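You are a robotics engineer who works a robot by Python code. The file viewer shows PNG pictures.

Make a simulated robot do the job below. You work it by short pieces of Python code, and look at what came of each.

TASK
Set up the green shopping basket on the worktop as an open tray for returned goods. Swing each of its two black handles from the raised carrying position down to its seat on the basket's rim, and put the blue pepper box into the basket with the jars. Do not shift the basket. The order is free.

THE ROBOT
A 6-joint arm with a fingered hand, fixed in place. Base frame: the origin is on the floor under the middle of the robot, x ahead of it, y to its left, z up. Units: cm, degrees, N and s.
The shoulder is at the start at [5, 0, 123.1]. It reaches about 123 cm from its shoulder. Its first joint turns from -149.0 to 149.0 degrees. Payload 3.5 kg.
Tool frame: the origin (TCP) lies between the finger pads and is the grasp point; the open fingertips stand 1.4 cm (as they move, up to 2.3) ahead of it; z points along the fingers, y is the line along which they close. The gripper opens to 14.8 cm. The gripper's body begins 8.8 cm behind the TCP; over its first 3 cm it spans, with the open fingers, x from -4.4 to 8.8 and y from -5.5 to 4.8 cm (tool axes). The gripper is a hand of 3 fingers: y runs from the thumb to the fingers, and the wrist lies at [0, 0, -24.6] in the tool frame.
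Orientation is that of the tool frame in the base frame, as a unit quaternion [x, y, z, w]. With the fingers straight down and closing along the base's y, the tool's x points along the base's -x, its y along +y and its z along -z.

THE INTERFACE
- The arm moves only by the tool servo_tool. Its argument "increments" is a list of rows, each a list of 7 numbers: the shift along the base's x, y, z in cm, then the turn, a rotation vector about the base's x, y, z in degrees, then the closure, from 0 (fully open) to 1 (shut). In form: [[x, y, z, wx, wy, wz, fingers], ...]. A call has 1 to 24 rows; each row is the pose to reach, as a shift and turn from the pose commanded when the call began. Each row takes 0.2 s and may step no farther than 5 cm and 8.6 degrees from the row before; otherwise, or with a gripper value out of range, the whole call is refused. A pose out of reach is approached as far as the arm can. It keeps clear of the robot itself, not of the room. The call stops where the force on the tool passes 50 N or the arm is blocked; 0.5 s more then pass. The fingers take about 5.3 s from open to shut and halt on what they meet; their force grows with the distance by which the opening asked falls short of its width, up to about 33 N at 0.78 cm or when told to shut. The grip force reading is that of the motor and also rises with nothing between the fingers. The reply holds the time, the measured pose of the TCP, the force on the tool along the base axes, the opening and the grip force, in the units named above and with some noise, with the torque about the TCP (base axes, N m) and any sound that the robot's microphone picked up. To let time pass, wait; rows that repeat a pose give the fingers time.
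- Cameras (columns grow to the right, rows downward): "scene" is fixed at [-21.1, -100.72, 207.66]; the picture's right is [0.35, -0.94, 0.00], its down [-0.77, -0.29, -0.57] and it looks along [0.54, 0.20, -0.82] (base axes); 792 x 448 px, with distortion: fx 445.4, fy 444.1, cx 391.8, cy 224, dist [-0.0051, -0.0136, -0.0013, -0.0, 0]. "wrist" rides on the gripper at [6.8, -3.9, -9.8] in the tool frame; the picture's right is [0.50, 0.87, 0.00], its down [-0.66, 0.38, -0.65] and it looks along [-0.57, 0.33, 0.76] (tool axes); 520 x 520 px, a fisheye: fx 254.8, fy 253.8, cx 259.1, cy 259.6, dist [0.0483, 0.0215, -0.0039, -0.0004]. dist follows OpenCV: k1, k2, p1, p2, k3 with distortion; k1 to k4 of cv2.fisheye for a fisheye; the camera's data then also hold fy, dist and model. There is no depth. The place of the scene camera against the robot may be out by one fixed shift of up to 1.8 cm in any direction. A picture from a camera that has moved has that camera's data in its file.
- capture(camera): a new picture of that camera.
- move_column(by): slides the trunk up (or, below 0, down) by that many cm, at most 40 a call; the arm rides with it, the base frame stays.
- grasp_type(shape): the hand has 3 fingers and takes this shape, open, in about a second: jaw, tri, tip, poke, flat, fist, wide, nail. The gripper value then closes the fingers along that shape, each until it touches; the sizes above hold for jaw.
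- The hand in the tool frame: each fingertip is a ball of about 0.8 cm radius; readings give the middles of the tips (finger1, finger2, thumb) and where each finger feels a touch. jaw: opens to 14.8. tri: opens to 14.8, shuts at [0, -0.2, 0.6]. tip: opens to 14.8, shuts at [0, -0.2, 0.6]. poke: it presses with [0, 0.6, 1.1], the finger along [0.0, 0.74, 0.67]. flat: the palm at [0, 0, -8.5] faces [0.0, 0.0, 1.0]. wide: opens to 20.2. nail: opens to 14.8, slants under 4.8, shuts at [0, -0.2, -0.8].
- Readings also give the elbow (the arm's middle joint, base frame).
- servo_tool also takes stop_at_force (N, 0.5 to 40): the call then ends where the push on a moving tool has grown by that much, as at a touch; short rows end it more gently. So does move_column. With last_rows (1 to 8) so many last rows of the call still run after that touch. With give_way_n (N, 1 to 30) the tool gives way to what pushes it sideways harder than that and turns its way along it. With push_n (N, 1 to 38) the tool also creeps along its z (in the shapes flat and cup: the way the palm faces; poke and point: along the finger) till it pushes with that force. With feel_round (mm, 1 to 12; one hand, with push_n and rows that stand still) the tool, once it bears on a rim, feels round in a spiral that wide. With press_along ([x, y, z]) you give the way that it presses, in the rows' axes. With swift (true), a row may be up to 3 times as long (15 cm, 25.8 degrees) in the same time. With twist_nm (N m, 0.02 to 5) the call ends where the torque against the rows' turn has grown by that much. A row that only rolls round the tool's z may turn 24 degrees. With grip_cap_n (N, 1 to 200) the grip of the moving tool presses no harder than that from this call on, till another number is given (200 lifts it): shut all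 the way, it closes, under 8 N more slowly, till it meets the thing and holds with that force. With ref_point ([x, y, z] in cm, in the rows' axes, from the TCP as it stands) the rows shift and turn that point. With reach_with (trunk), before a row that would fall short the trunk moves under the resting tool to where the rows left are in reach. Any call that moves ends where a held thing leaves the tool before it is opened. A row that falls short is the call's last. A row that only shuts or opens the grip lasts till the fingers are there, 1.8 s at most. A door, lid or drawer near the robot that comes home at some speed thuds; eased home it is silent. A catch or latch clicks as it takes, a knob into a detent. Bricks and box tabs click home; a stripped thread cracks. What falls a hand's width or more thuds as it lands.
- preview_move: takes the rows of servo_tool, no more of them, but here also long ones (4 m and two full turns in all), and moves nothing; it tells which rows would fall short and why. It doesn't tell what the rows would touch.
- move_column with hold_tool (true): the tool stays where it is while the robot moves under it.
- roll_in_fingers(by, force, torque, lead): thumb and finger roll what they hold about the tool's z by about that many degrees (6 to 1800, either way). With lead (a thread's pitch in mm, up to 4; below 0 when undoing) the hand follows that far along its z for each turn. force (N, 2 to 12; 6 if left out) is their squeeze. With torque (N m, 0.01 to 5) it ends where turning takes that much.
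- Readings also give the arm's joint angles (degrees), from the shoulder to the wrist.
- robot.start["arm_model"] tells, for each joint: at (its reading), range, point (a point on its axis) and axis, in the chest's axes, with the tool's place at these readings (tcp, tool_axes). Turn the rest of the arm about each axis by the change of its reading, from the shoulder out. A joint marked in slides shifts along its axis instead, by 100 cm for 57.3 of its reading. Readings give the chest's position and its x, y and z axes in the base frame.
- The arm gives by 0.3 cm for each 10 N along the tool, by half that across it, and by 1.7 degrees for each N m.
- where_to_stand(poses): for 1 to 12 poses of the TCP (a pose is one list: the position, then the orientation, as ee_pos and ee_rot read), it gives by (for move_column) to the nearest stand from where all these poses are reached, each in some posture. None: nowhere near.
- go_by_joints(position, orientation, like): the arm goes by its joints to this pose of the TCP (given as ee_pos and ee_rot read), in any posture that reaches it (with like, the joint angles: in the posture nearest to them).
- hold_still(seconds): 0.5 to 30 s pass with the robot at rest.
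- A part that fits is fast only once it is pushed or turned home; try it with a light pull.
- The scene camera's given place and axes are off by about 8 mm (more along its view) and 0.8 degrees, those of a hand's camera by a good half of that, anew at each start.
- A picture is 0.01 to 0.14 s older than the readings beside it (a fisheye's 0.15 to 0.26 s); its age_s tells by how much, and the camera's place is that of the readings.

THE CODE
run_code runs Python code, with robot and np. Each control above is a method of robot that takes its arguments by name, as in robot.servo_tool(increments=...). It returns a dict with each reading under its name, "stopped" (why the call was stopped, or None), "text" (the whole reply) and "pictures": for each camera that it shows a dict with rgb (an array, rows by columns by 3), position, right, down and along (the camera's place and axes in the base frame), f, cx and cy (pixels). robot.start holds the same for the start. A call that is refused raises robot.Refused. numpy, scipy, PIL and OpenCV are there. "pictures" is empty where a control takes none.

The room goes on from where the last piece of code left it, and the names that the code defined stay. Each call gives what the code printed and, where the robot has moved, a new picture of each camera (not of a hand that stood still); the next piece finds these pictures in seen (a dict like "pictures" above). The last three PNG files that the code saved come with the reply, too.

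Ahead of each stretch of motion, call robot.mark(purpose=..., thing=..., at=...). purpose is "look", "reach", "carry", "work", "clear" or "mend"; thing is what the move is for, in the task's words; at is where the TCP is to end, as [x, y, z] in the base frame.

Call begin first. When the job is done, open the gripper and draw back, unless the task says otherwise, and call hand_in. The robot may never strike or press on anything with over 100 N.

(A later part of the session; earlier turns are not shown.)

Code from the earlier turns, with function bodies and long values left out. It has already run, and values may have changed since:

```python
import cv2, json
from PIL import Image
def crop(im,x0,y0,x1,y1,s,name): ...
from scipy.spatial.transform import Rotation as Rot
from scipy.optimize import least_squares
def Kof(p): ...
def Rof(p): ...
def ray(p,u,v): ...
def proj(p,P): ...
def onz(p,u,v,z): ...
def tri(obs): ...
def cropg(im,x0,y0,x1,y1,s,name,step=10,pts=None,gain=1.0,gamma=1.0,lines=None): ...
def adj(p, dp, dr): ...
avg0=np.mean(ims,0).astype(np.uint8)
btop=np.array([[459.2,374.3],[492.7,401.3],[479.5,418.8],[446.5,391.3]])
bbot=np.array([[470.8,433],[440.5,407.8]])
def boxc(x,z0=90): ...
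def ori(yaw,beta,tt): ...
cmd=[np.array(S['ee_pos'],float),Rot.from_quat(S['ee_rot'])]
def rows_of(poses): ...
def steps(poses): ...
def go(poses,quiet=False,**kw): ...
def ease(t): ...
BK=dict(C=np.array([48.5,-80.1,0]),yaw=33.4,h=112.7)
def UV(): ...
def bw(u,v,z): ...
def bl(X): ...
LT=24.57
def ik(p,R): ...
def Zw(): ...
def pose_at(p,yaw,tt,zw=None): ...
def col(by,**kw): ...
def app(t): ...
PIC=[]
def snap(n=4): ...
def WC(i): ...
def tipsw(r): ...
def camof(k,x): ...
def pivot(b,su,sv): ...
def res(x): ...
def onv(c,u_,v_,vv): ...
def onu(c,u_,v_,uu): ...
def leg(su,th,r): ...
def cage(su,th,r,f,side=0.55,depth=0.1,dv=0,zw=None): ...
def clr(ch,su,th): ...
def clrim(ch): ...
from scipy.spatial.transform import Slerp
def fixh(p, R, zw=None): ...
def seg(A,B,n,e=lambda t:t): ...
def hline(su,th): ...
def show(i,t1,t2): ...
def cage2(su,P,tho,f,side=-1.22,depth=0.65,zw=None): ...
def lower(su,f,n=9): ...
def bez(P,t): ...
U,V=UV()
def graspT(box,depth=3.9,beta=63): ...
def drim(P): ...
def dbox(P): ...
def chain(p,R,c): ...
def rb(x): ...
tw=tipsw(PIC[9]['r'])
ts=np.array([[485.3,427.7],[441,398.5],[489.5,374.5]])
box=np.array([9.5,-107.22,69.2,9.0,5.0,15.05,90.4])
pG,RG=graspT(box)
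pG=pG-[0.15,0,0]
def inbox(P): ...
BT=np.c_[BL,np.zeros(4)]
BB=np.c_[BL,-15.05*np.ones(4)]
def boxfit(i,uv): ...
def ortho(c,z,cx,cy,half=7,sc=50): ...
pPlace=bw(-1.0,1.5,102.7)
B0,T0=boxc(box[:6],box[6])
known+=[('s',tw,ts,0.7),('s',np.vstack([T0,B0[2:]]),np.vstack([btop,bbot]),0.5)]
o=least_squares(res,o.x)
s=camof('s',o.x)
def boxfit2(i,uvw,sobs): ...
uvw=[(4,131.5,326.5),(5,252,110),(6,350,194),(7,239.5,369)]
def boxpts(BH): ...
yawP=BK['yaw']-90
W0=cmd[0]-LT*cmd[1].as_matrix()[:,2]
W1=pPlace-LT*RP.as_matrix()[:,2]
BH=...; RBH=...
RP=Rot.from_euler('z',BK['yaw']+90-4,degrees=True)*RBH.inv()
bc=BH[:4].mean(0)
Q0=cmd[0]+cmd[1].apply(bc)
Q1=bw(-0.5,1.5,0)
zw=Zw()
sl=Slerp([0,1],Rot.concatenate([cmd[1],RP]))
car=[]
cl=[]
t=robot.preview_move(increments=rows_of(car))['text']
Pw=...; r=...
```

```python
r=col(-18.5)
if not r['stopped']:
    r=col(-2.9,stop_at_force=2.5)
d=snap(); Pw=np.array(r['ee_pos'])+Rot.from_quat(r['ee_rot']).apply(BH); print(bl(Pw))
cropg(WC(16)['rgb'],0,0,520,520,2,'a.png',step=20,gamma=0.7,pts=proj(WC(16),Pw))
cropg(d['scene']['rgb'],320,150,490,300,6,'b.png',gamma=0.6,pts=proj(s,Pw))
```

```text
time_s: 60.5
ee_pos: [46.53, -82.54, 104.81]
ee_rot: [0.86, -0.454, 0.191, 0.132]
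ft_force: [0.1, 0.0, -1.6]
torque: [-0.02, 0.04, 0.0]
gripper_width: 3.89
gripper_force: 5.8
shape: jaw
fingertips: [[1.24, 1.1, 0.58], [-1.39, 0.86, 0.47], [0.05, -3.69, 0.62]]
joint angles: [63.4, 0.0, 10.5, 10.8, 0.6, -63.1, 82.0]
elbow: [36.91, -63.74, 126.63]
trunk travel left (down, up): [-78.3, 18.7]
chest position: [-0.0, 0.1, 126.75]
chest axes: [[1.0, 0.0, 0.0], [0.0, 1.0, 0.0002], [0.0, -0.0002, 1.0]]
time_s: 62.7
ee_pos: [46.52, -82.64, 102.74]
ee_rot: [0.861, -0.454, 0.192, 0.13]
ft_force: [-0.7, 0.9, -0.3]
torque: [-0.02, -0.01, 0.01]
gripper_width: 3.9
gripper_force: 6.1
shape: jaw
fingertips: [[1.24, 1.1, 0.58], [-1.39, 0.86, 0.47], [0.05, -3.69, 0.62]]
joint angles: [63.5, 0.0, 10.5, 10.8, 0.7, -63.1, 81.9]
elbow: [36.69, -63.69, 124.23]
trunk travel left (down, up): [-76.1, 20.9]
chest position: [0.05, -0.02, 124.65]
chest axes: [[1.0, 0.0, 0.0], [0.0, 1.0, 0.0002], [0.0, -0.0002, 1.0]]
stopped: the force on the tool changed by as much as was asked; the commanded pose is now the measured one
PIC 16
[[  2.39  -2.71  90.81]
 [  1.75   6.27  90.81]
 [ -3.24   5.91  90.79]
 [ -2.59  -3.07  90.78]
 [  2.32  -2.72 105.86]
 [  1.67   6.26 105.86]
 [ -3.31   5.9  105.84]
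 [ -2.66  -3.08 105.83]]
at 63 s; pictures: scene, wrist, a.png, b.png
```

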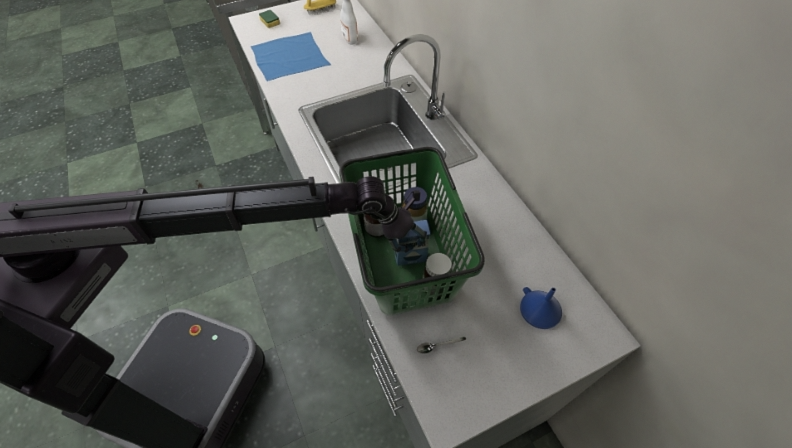

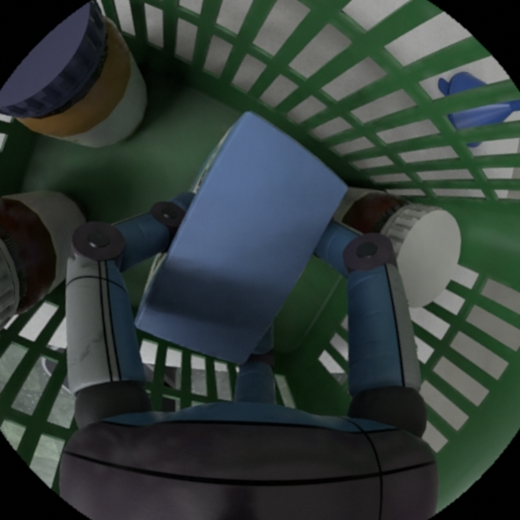

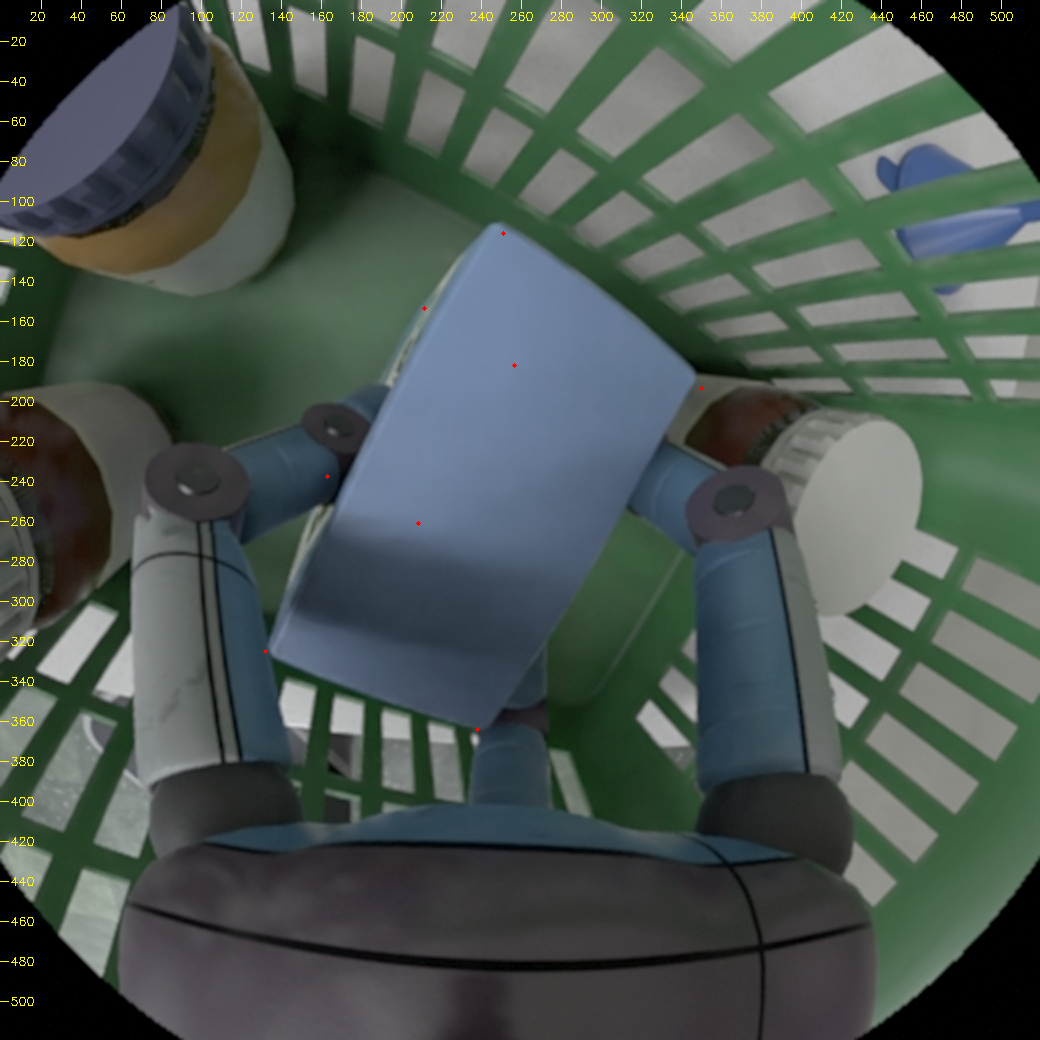

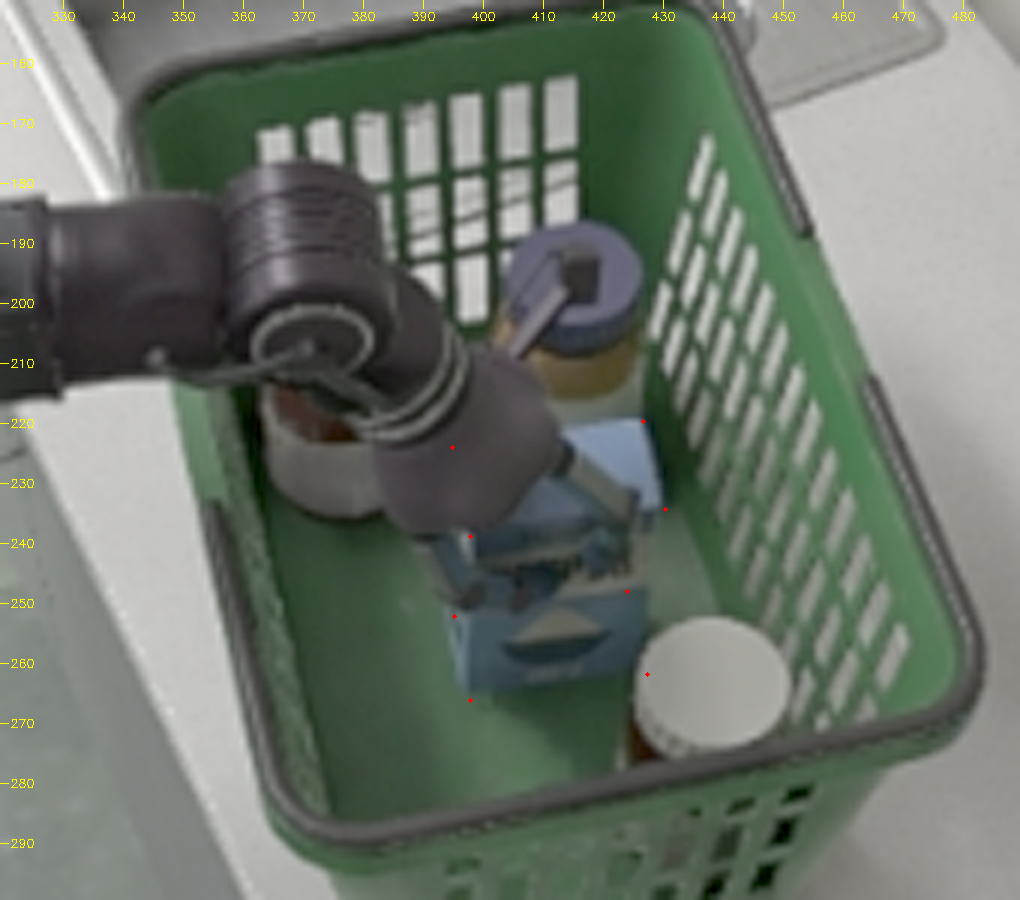

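```python
cmd[:]=[np.array(r['ee_pos'],float),Rot.from_quat(r['ee_rot'])]
P=bl(np.vstack(list(chain(*cmd,0.22).values())))
print([round(float(np.hypot(P[:,0]-u,P[:,1]-v).min()-3.5-.9),1) for u,v in [(-11.7,6.4),(12.2,6.3),(12.1,-6)]])
robot.mark(purpose='clear',thing='blue pepper box',at=[float(cmd[0][0]),float(cmd[0][1]),123.3])
r=go([(*cmd,0.6),(*cmd,0.42),(*cmd,0.22)]); d=snap()
cropg(WC(17)['rgb'],0,0,520,520,2,'a.png',step=20,gamma=0.7)
cropg(d['scene']['rgb'],320,150,490,300,6,'b.png',gamma=0.6)
```

```text
[2.1, 4.3, 5.5]
time_s: 65.6
ee_pos: [46.52, -82.64, 102.74]
ee_rot: [0.86, -0.454, 0.191, 0.131]
ft_force: [0.2, 0.4, -0.4]
mean force: [0.01, 0.26, -0.08]
torque: [0.01, -0.03, 0.03]
gripper_width: 11.32
gripper_force: 0.0
shape: jaw
fingertips: [[5.69, 3.28, 0.6], [-5.72, 3.26, 0.56], [0.0, -6.6, 0.6]]
joint angles: [63.5, 0.0, 10.5, 10.8, 0.7, -63.1, 82.0]
elbow: [36.9, -63.83, 124.54]
joints allow a turn about the tool's z of: [90.0, -250.0]
trunk travel left (down, up): [-76.1, 20.9]
chest position: [0.04, -0.01, 124.64]
chest axes: [[1.0, 0.0, 0.0], [0.0, 1.0, 0.0001], [0.0, -0.0001, 1.0]]
err [0. 0. 0.] 0.17 stopped None
PIC 17
at 66 s; pictures: scene, wrist, a.png, b.png
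```

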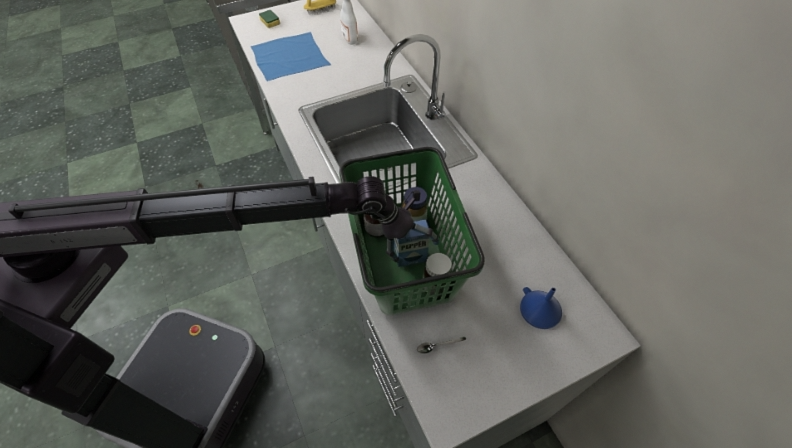

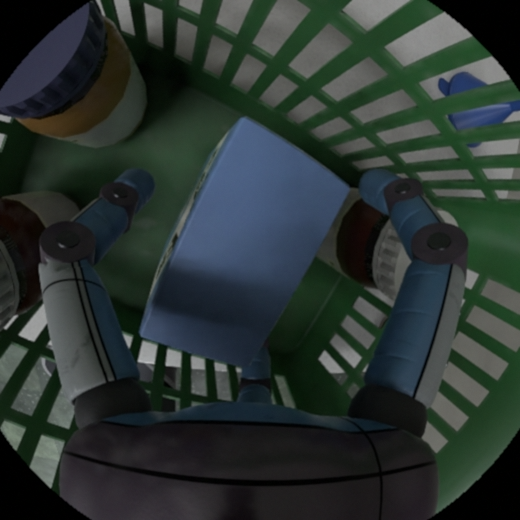

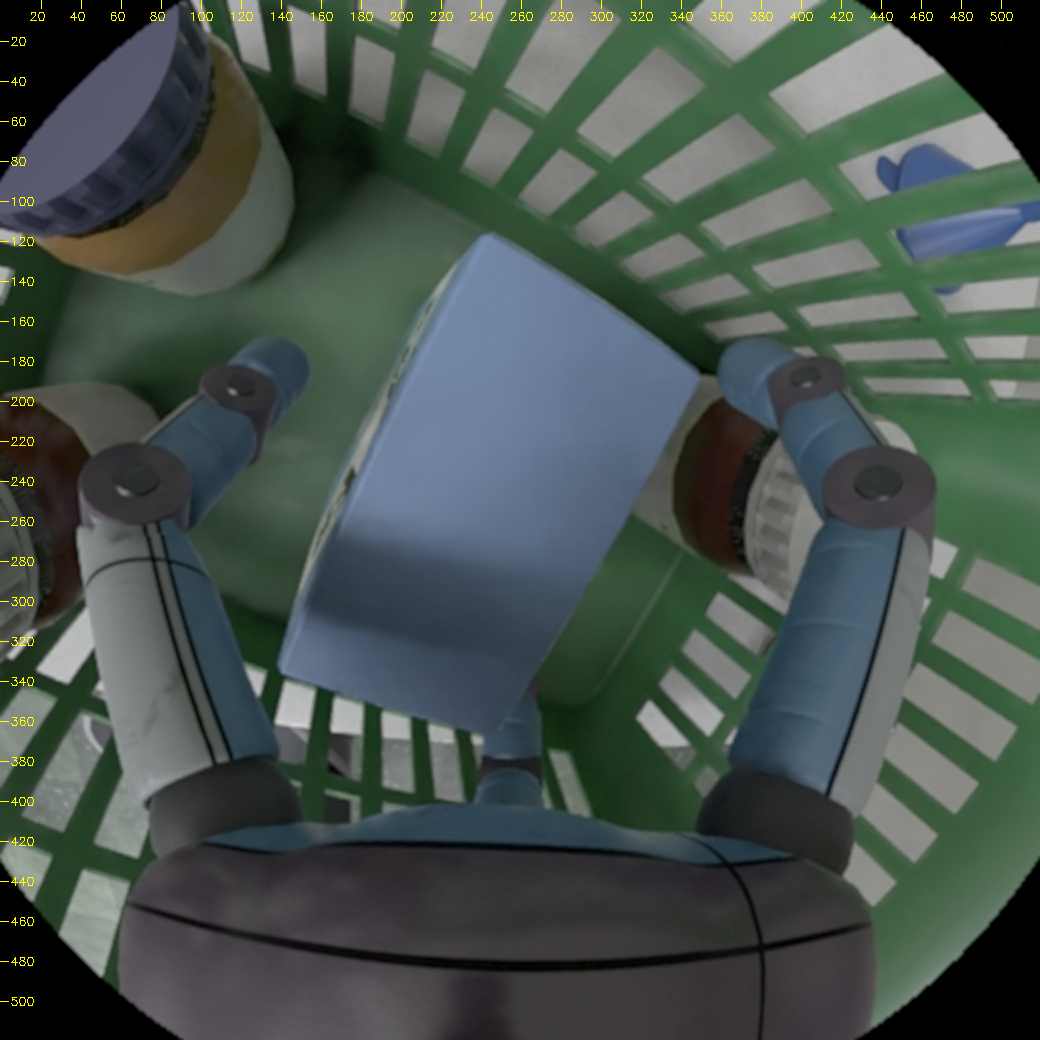

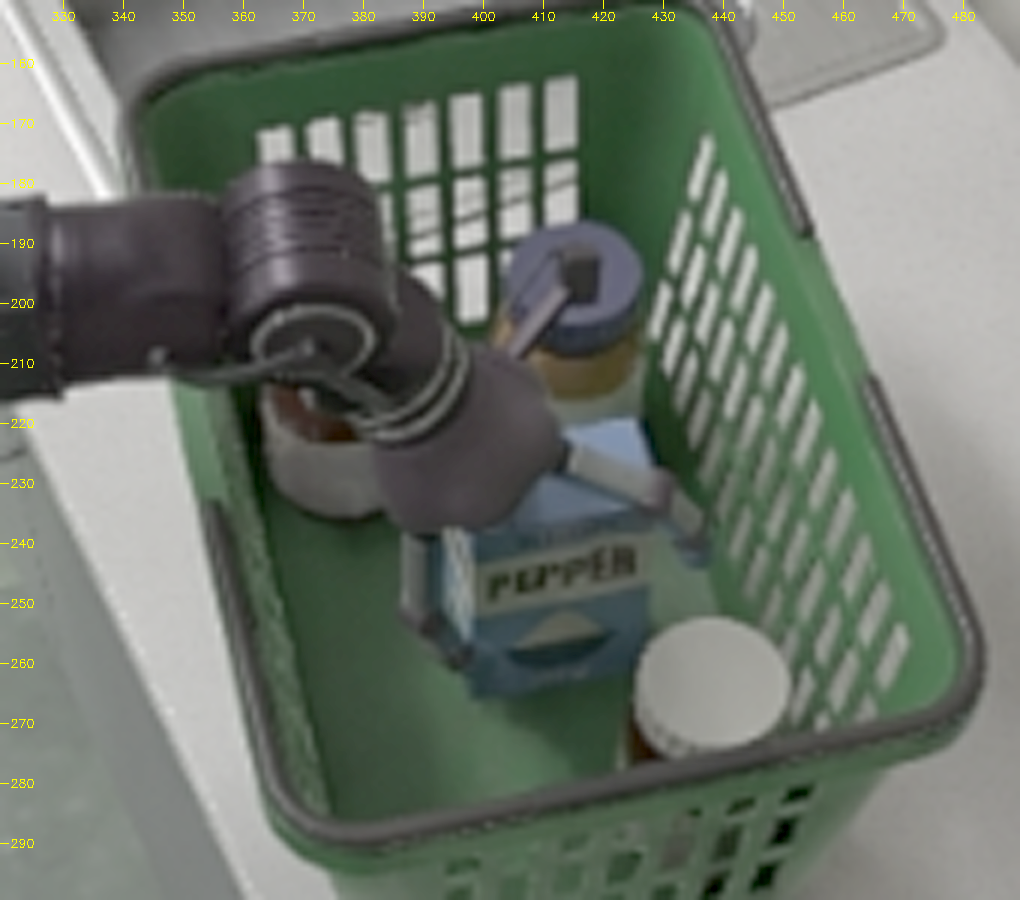

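```python
dirn=(cmd[0]-[5,0,0])*[1,1,0]; dirn/=np.linalg.norm(dirn)
robot.mark(purpose='clear',thing='green shopping basket',at=[float(a) for a in cmd[0]-30*dirn+[0,0,20.5]])
r=col(20.5)
if not r['stopped']:
    back=[(cmd[0]-30*dirn*ease(t),cmd[1],0.22*max(0,1-t/0.7)) for t in np.linspace(0,1,12)[1:]]
    print(min(drim(np.vstack(list(chain(*q).values()))).min()-.85 for q in back),steps(back))
    r=go(back)
d=snap(8)
im=np.hstack([cv2.resize(x[135:325,325:495],None,fx=5,fy=5,interpolation=cv2.INTER_CUBIC) for x in (avg0,d['scene']['rgb'])]); Image.fromarray((255*(im/255.)**0.65).astype(np.uint8)).save('a.png')
cropg(d['wrist']['rgb'],0,0,520,520,2,'b.png',step=20,gamma=0.7)
g=lambda x,b: cv2.cvtColor(x[b[1]:b[3],b[0]:b[2]],cv2.COLOR_RGB2GRAY).astype(np.float32)
for n,b in dict(basket_end=(385,292,450,315),basket_side=(436,200,458,245),funnel=(515,280,570,335),spoon=(410,330,472,360)).items():
    print(n,cv2.findTransformECC(g(avg0,b),g(d['scene']['rgb'],b),np.eye(2,3,dtype=np.float32),cv2.MOTION_TRANSLATION)[1][:,2])
```

```text
time_s: 68.3
ee_pos: [46.51, -82.74, 123.07]
ee_rot: [0.86, -0.454, 0.191, 0.131]
ft_force: [-0.2, 0.3, 0.2]
torque: [-0.02, 0.02, 0.02]
gripper_width: 11.32
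gripper_force: 0.0
shape: jaw
fingertips: [[5.69, 3.28, 0.6], [-5.72, 3.26, 0.56], [0.0, -6.6, 0.6]]
joint angles: [63.5, 0.0, 10.5, 10.9, 0.7, -63.2, 82.0]
elbow: [37.05, -63.91, 144.85]
trunk travel left (down, up): [-96.6, 0.4]
chest position: [-0.03, -0.09, 145.16]
chest axes: [[1.0, 0.0, 0.0], [0.0, 1.0, 0.0001], [0.0, -0.0001, 1.0]]
4.222131422360426 (np.float64(4.079639368895561), np.float64(0.0))
time_s: 70.9
ee_pos: [32.93, -55.62, 123.18]
ee_rot: [0.86, -0.454, 0.193, 0.132]
ft_force: [-0.2, 0.6, 0.2]
torque: [-0.04, -0.02, -0.02]
gripper_width: 14.79
gripper_force: 0.1
shape: jaw
fingertips: [[7.09, 4.13, 0.69], [-7.14, 4.11, 0.61], [0.0, -8.24, 0.6]]
joint angles: [63.6, 0.0, 1.9, 2.2, 0.8, -63.1, 81.8]
elbow: [23.12, -36.74, 145.48]
joints allow a turn about the tool's z of: [90.0, -250.0]
trunk travel left (down, up): [-96.6, 0.4]
chest position: [0.03, 0.06, 145.04]
chest axes: [[1.0, 0.0, 0.0001], [0.0, 1.0, 0.0], [-0.0001, 0.0, 1.0]]
err [-0.12  0.21 -0.06] 0.28 stopped None
PIC 18
basket_end [-0.05  0.07]
basket_side [ 0.03 -0.08]
funnel [-0.05  0.03]
spoon [-0.1   0.06]
at 71 s; pictures: scene, wrist, a.png, b.png
```

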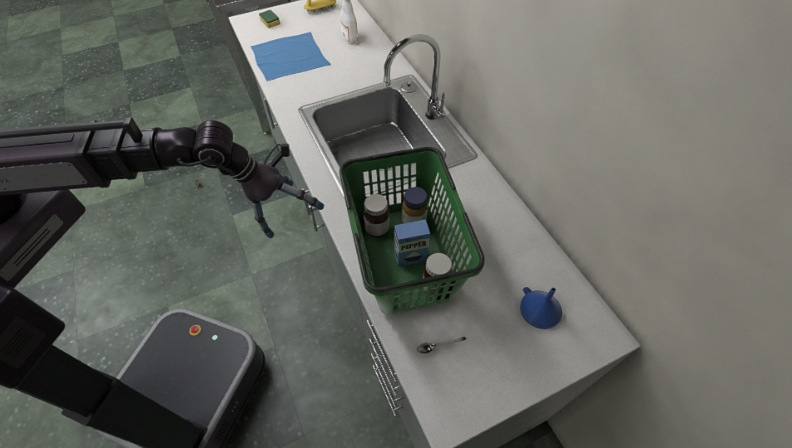

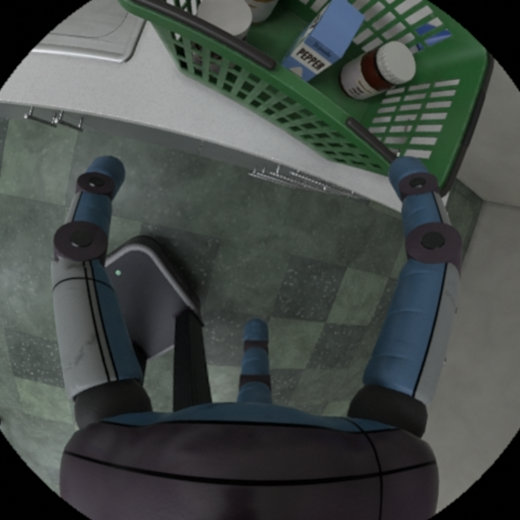

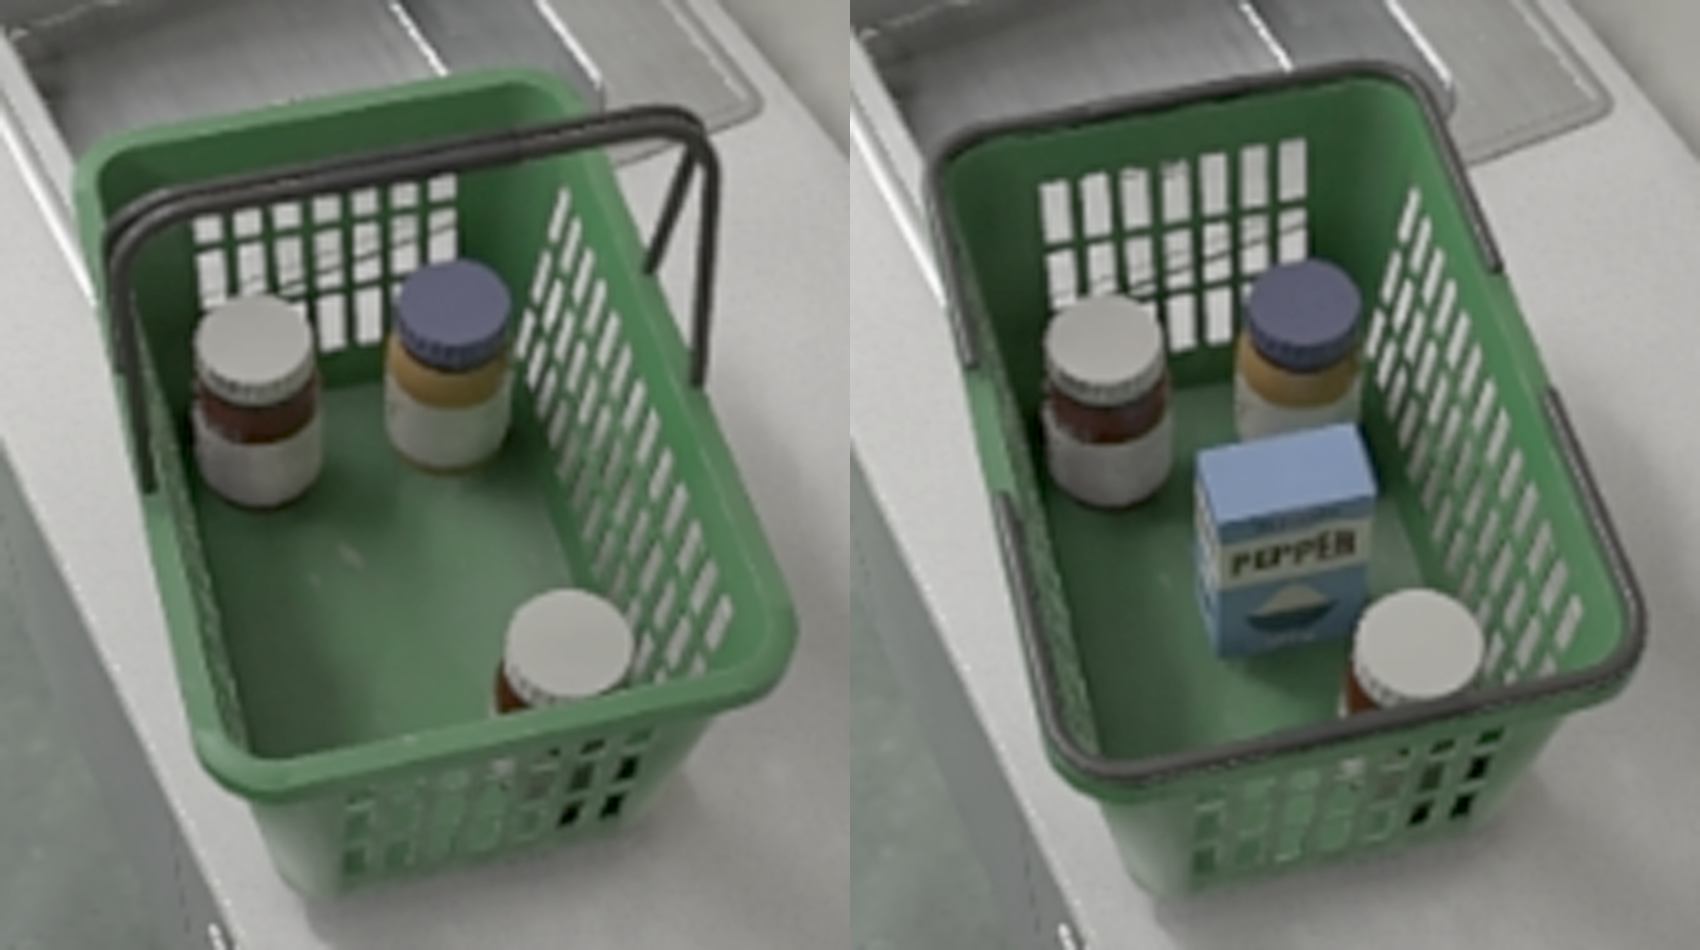

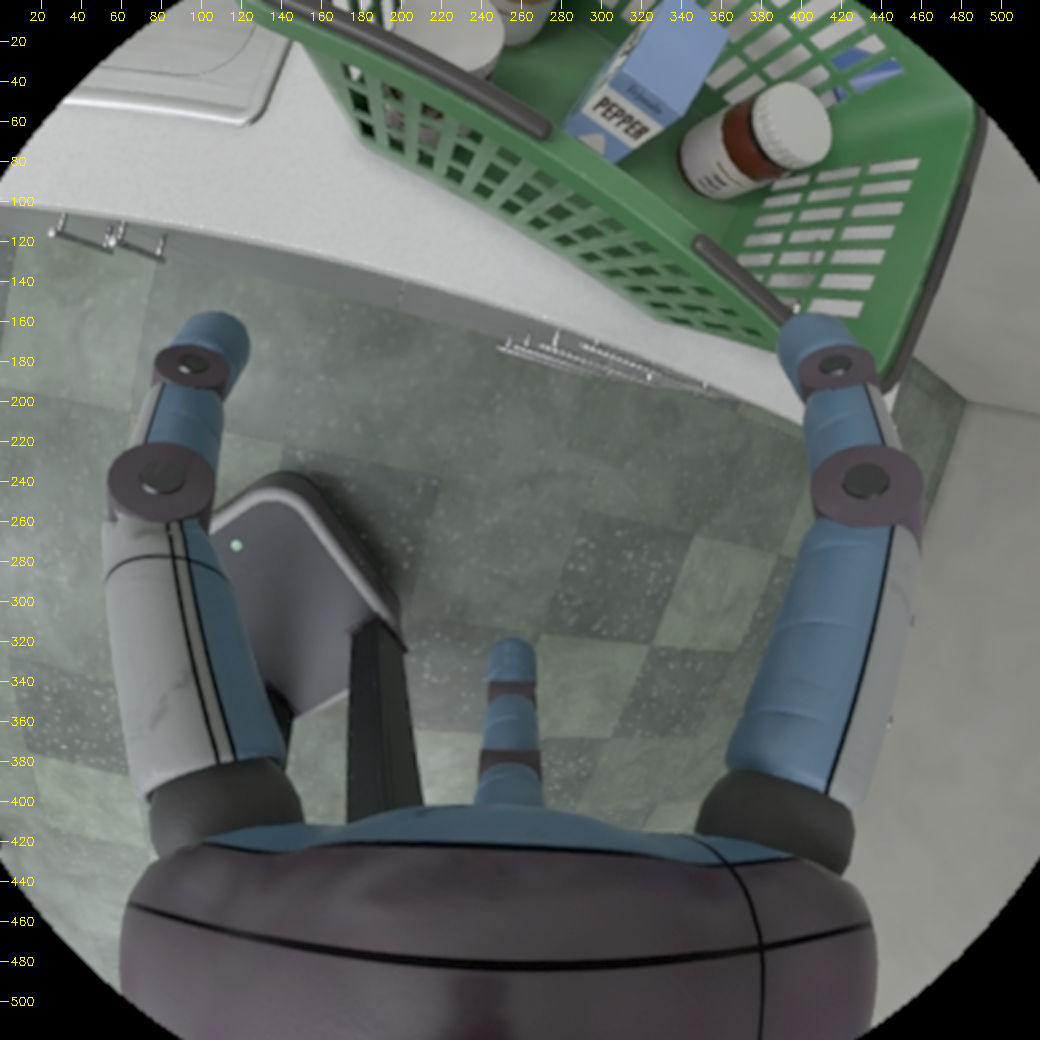

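Request:
hand_in()

```text
Handed in.
```

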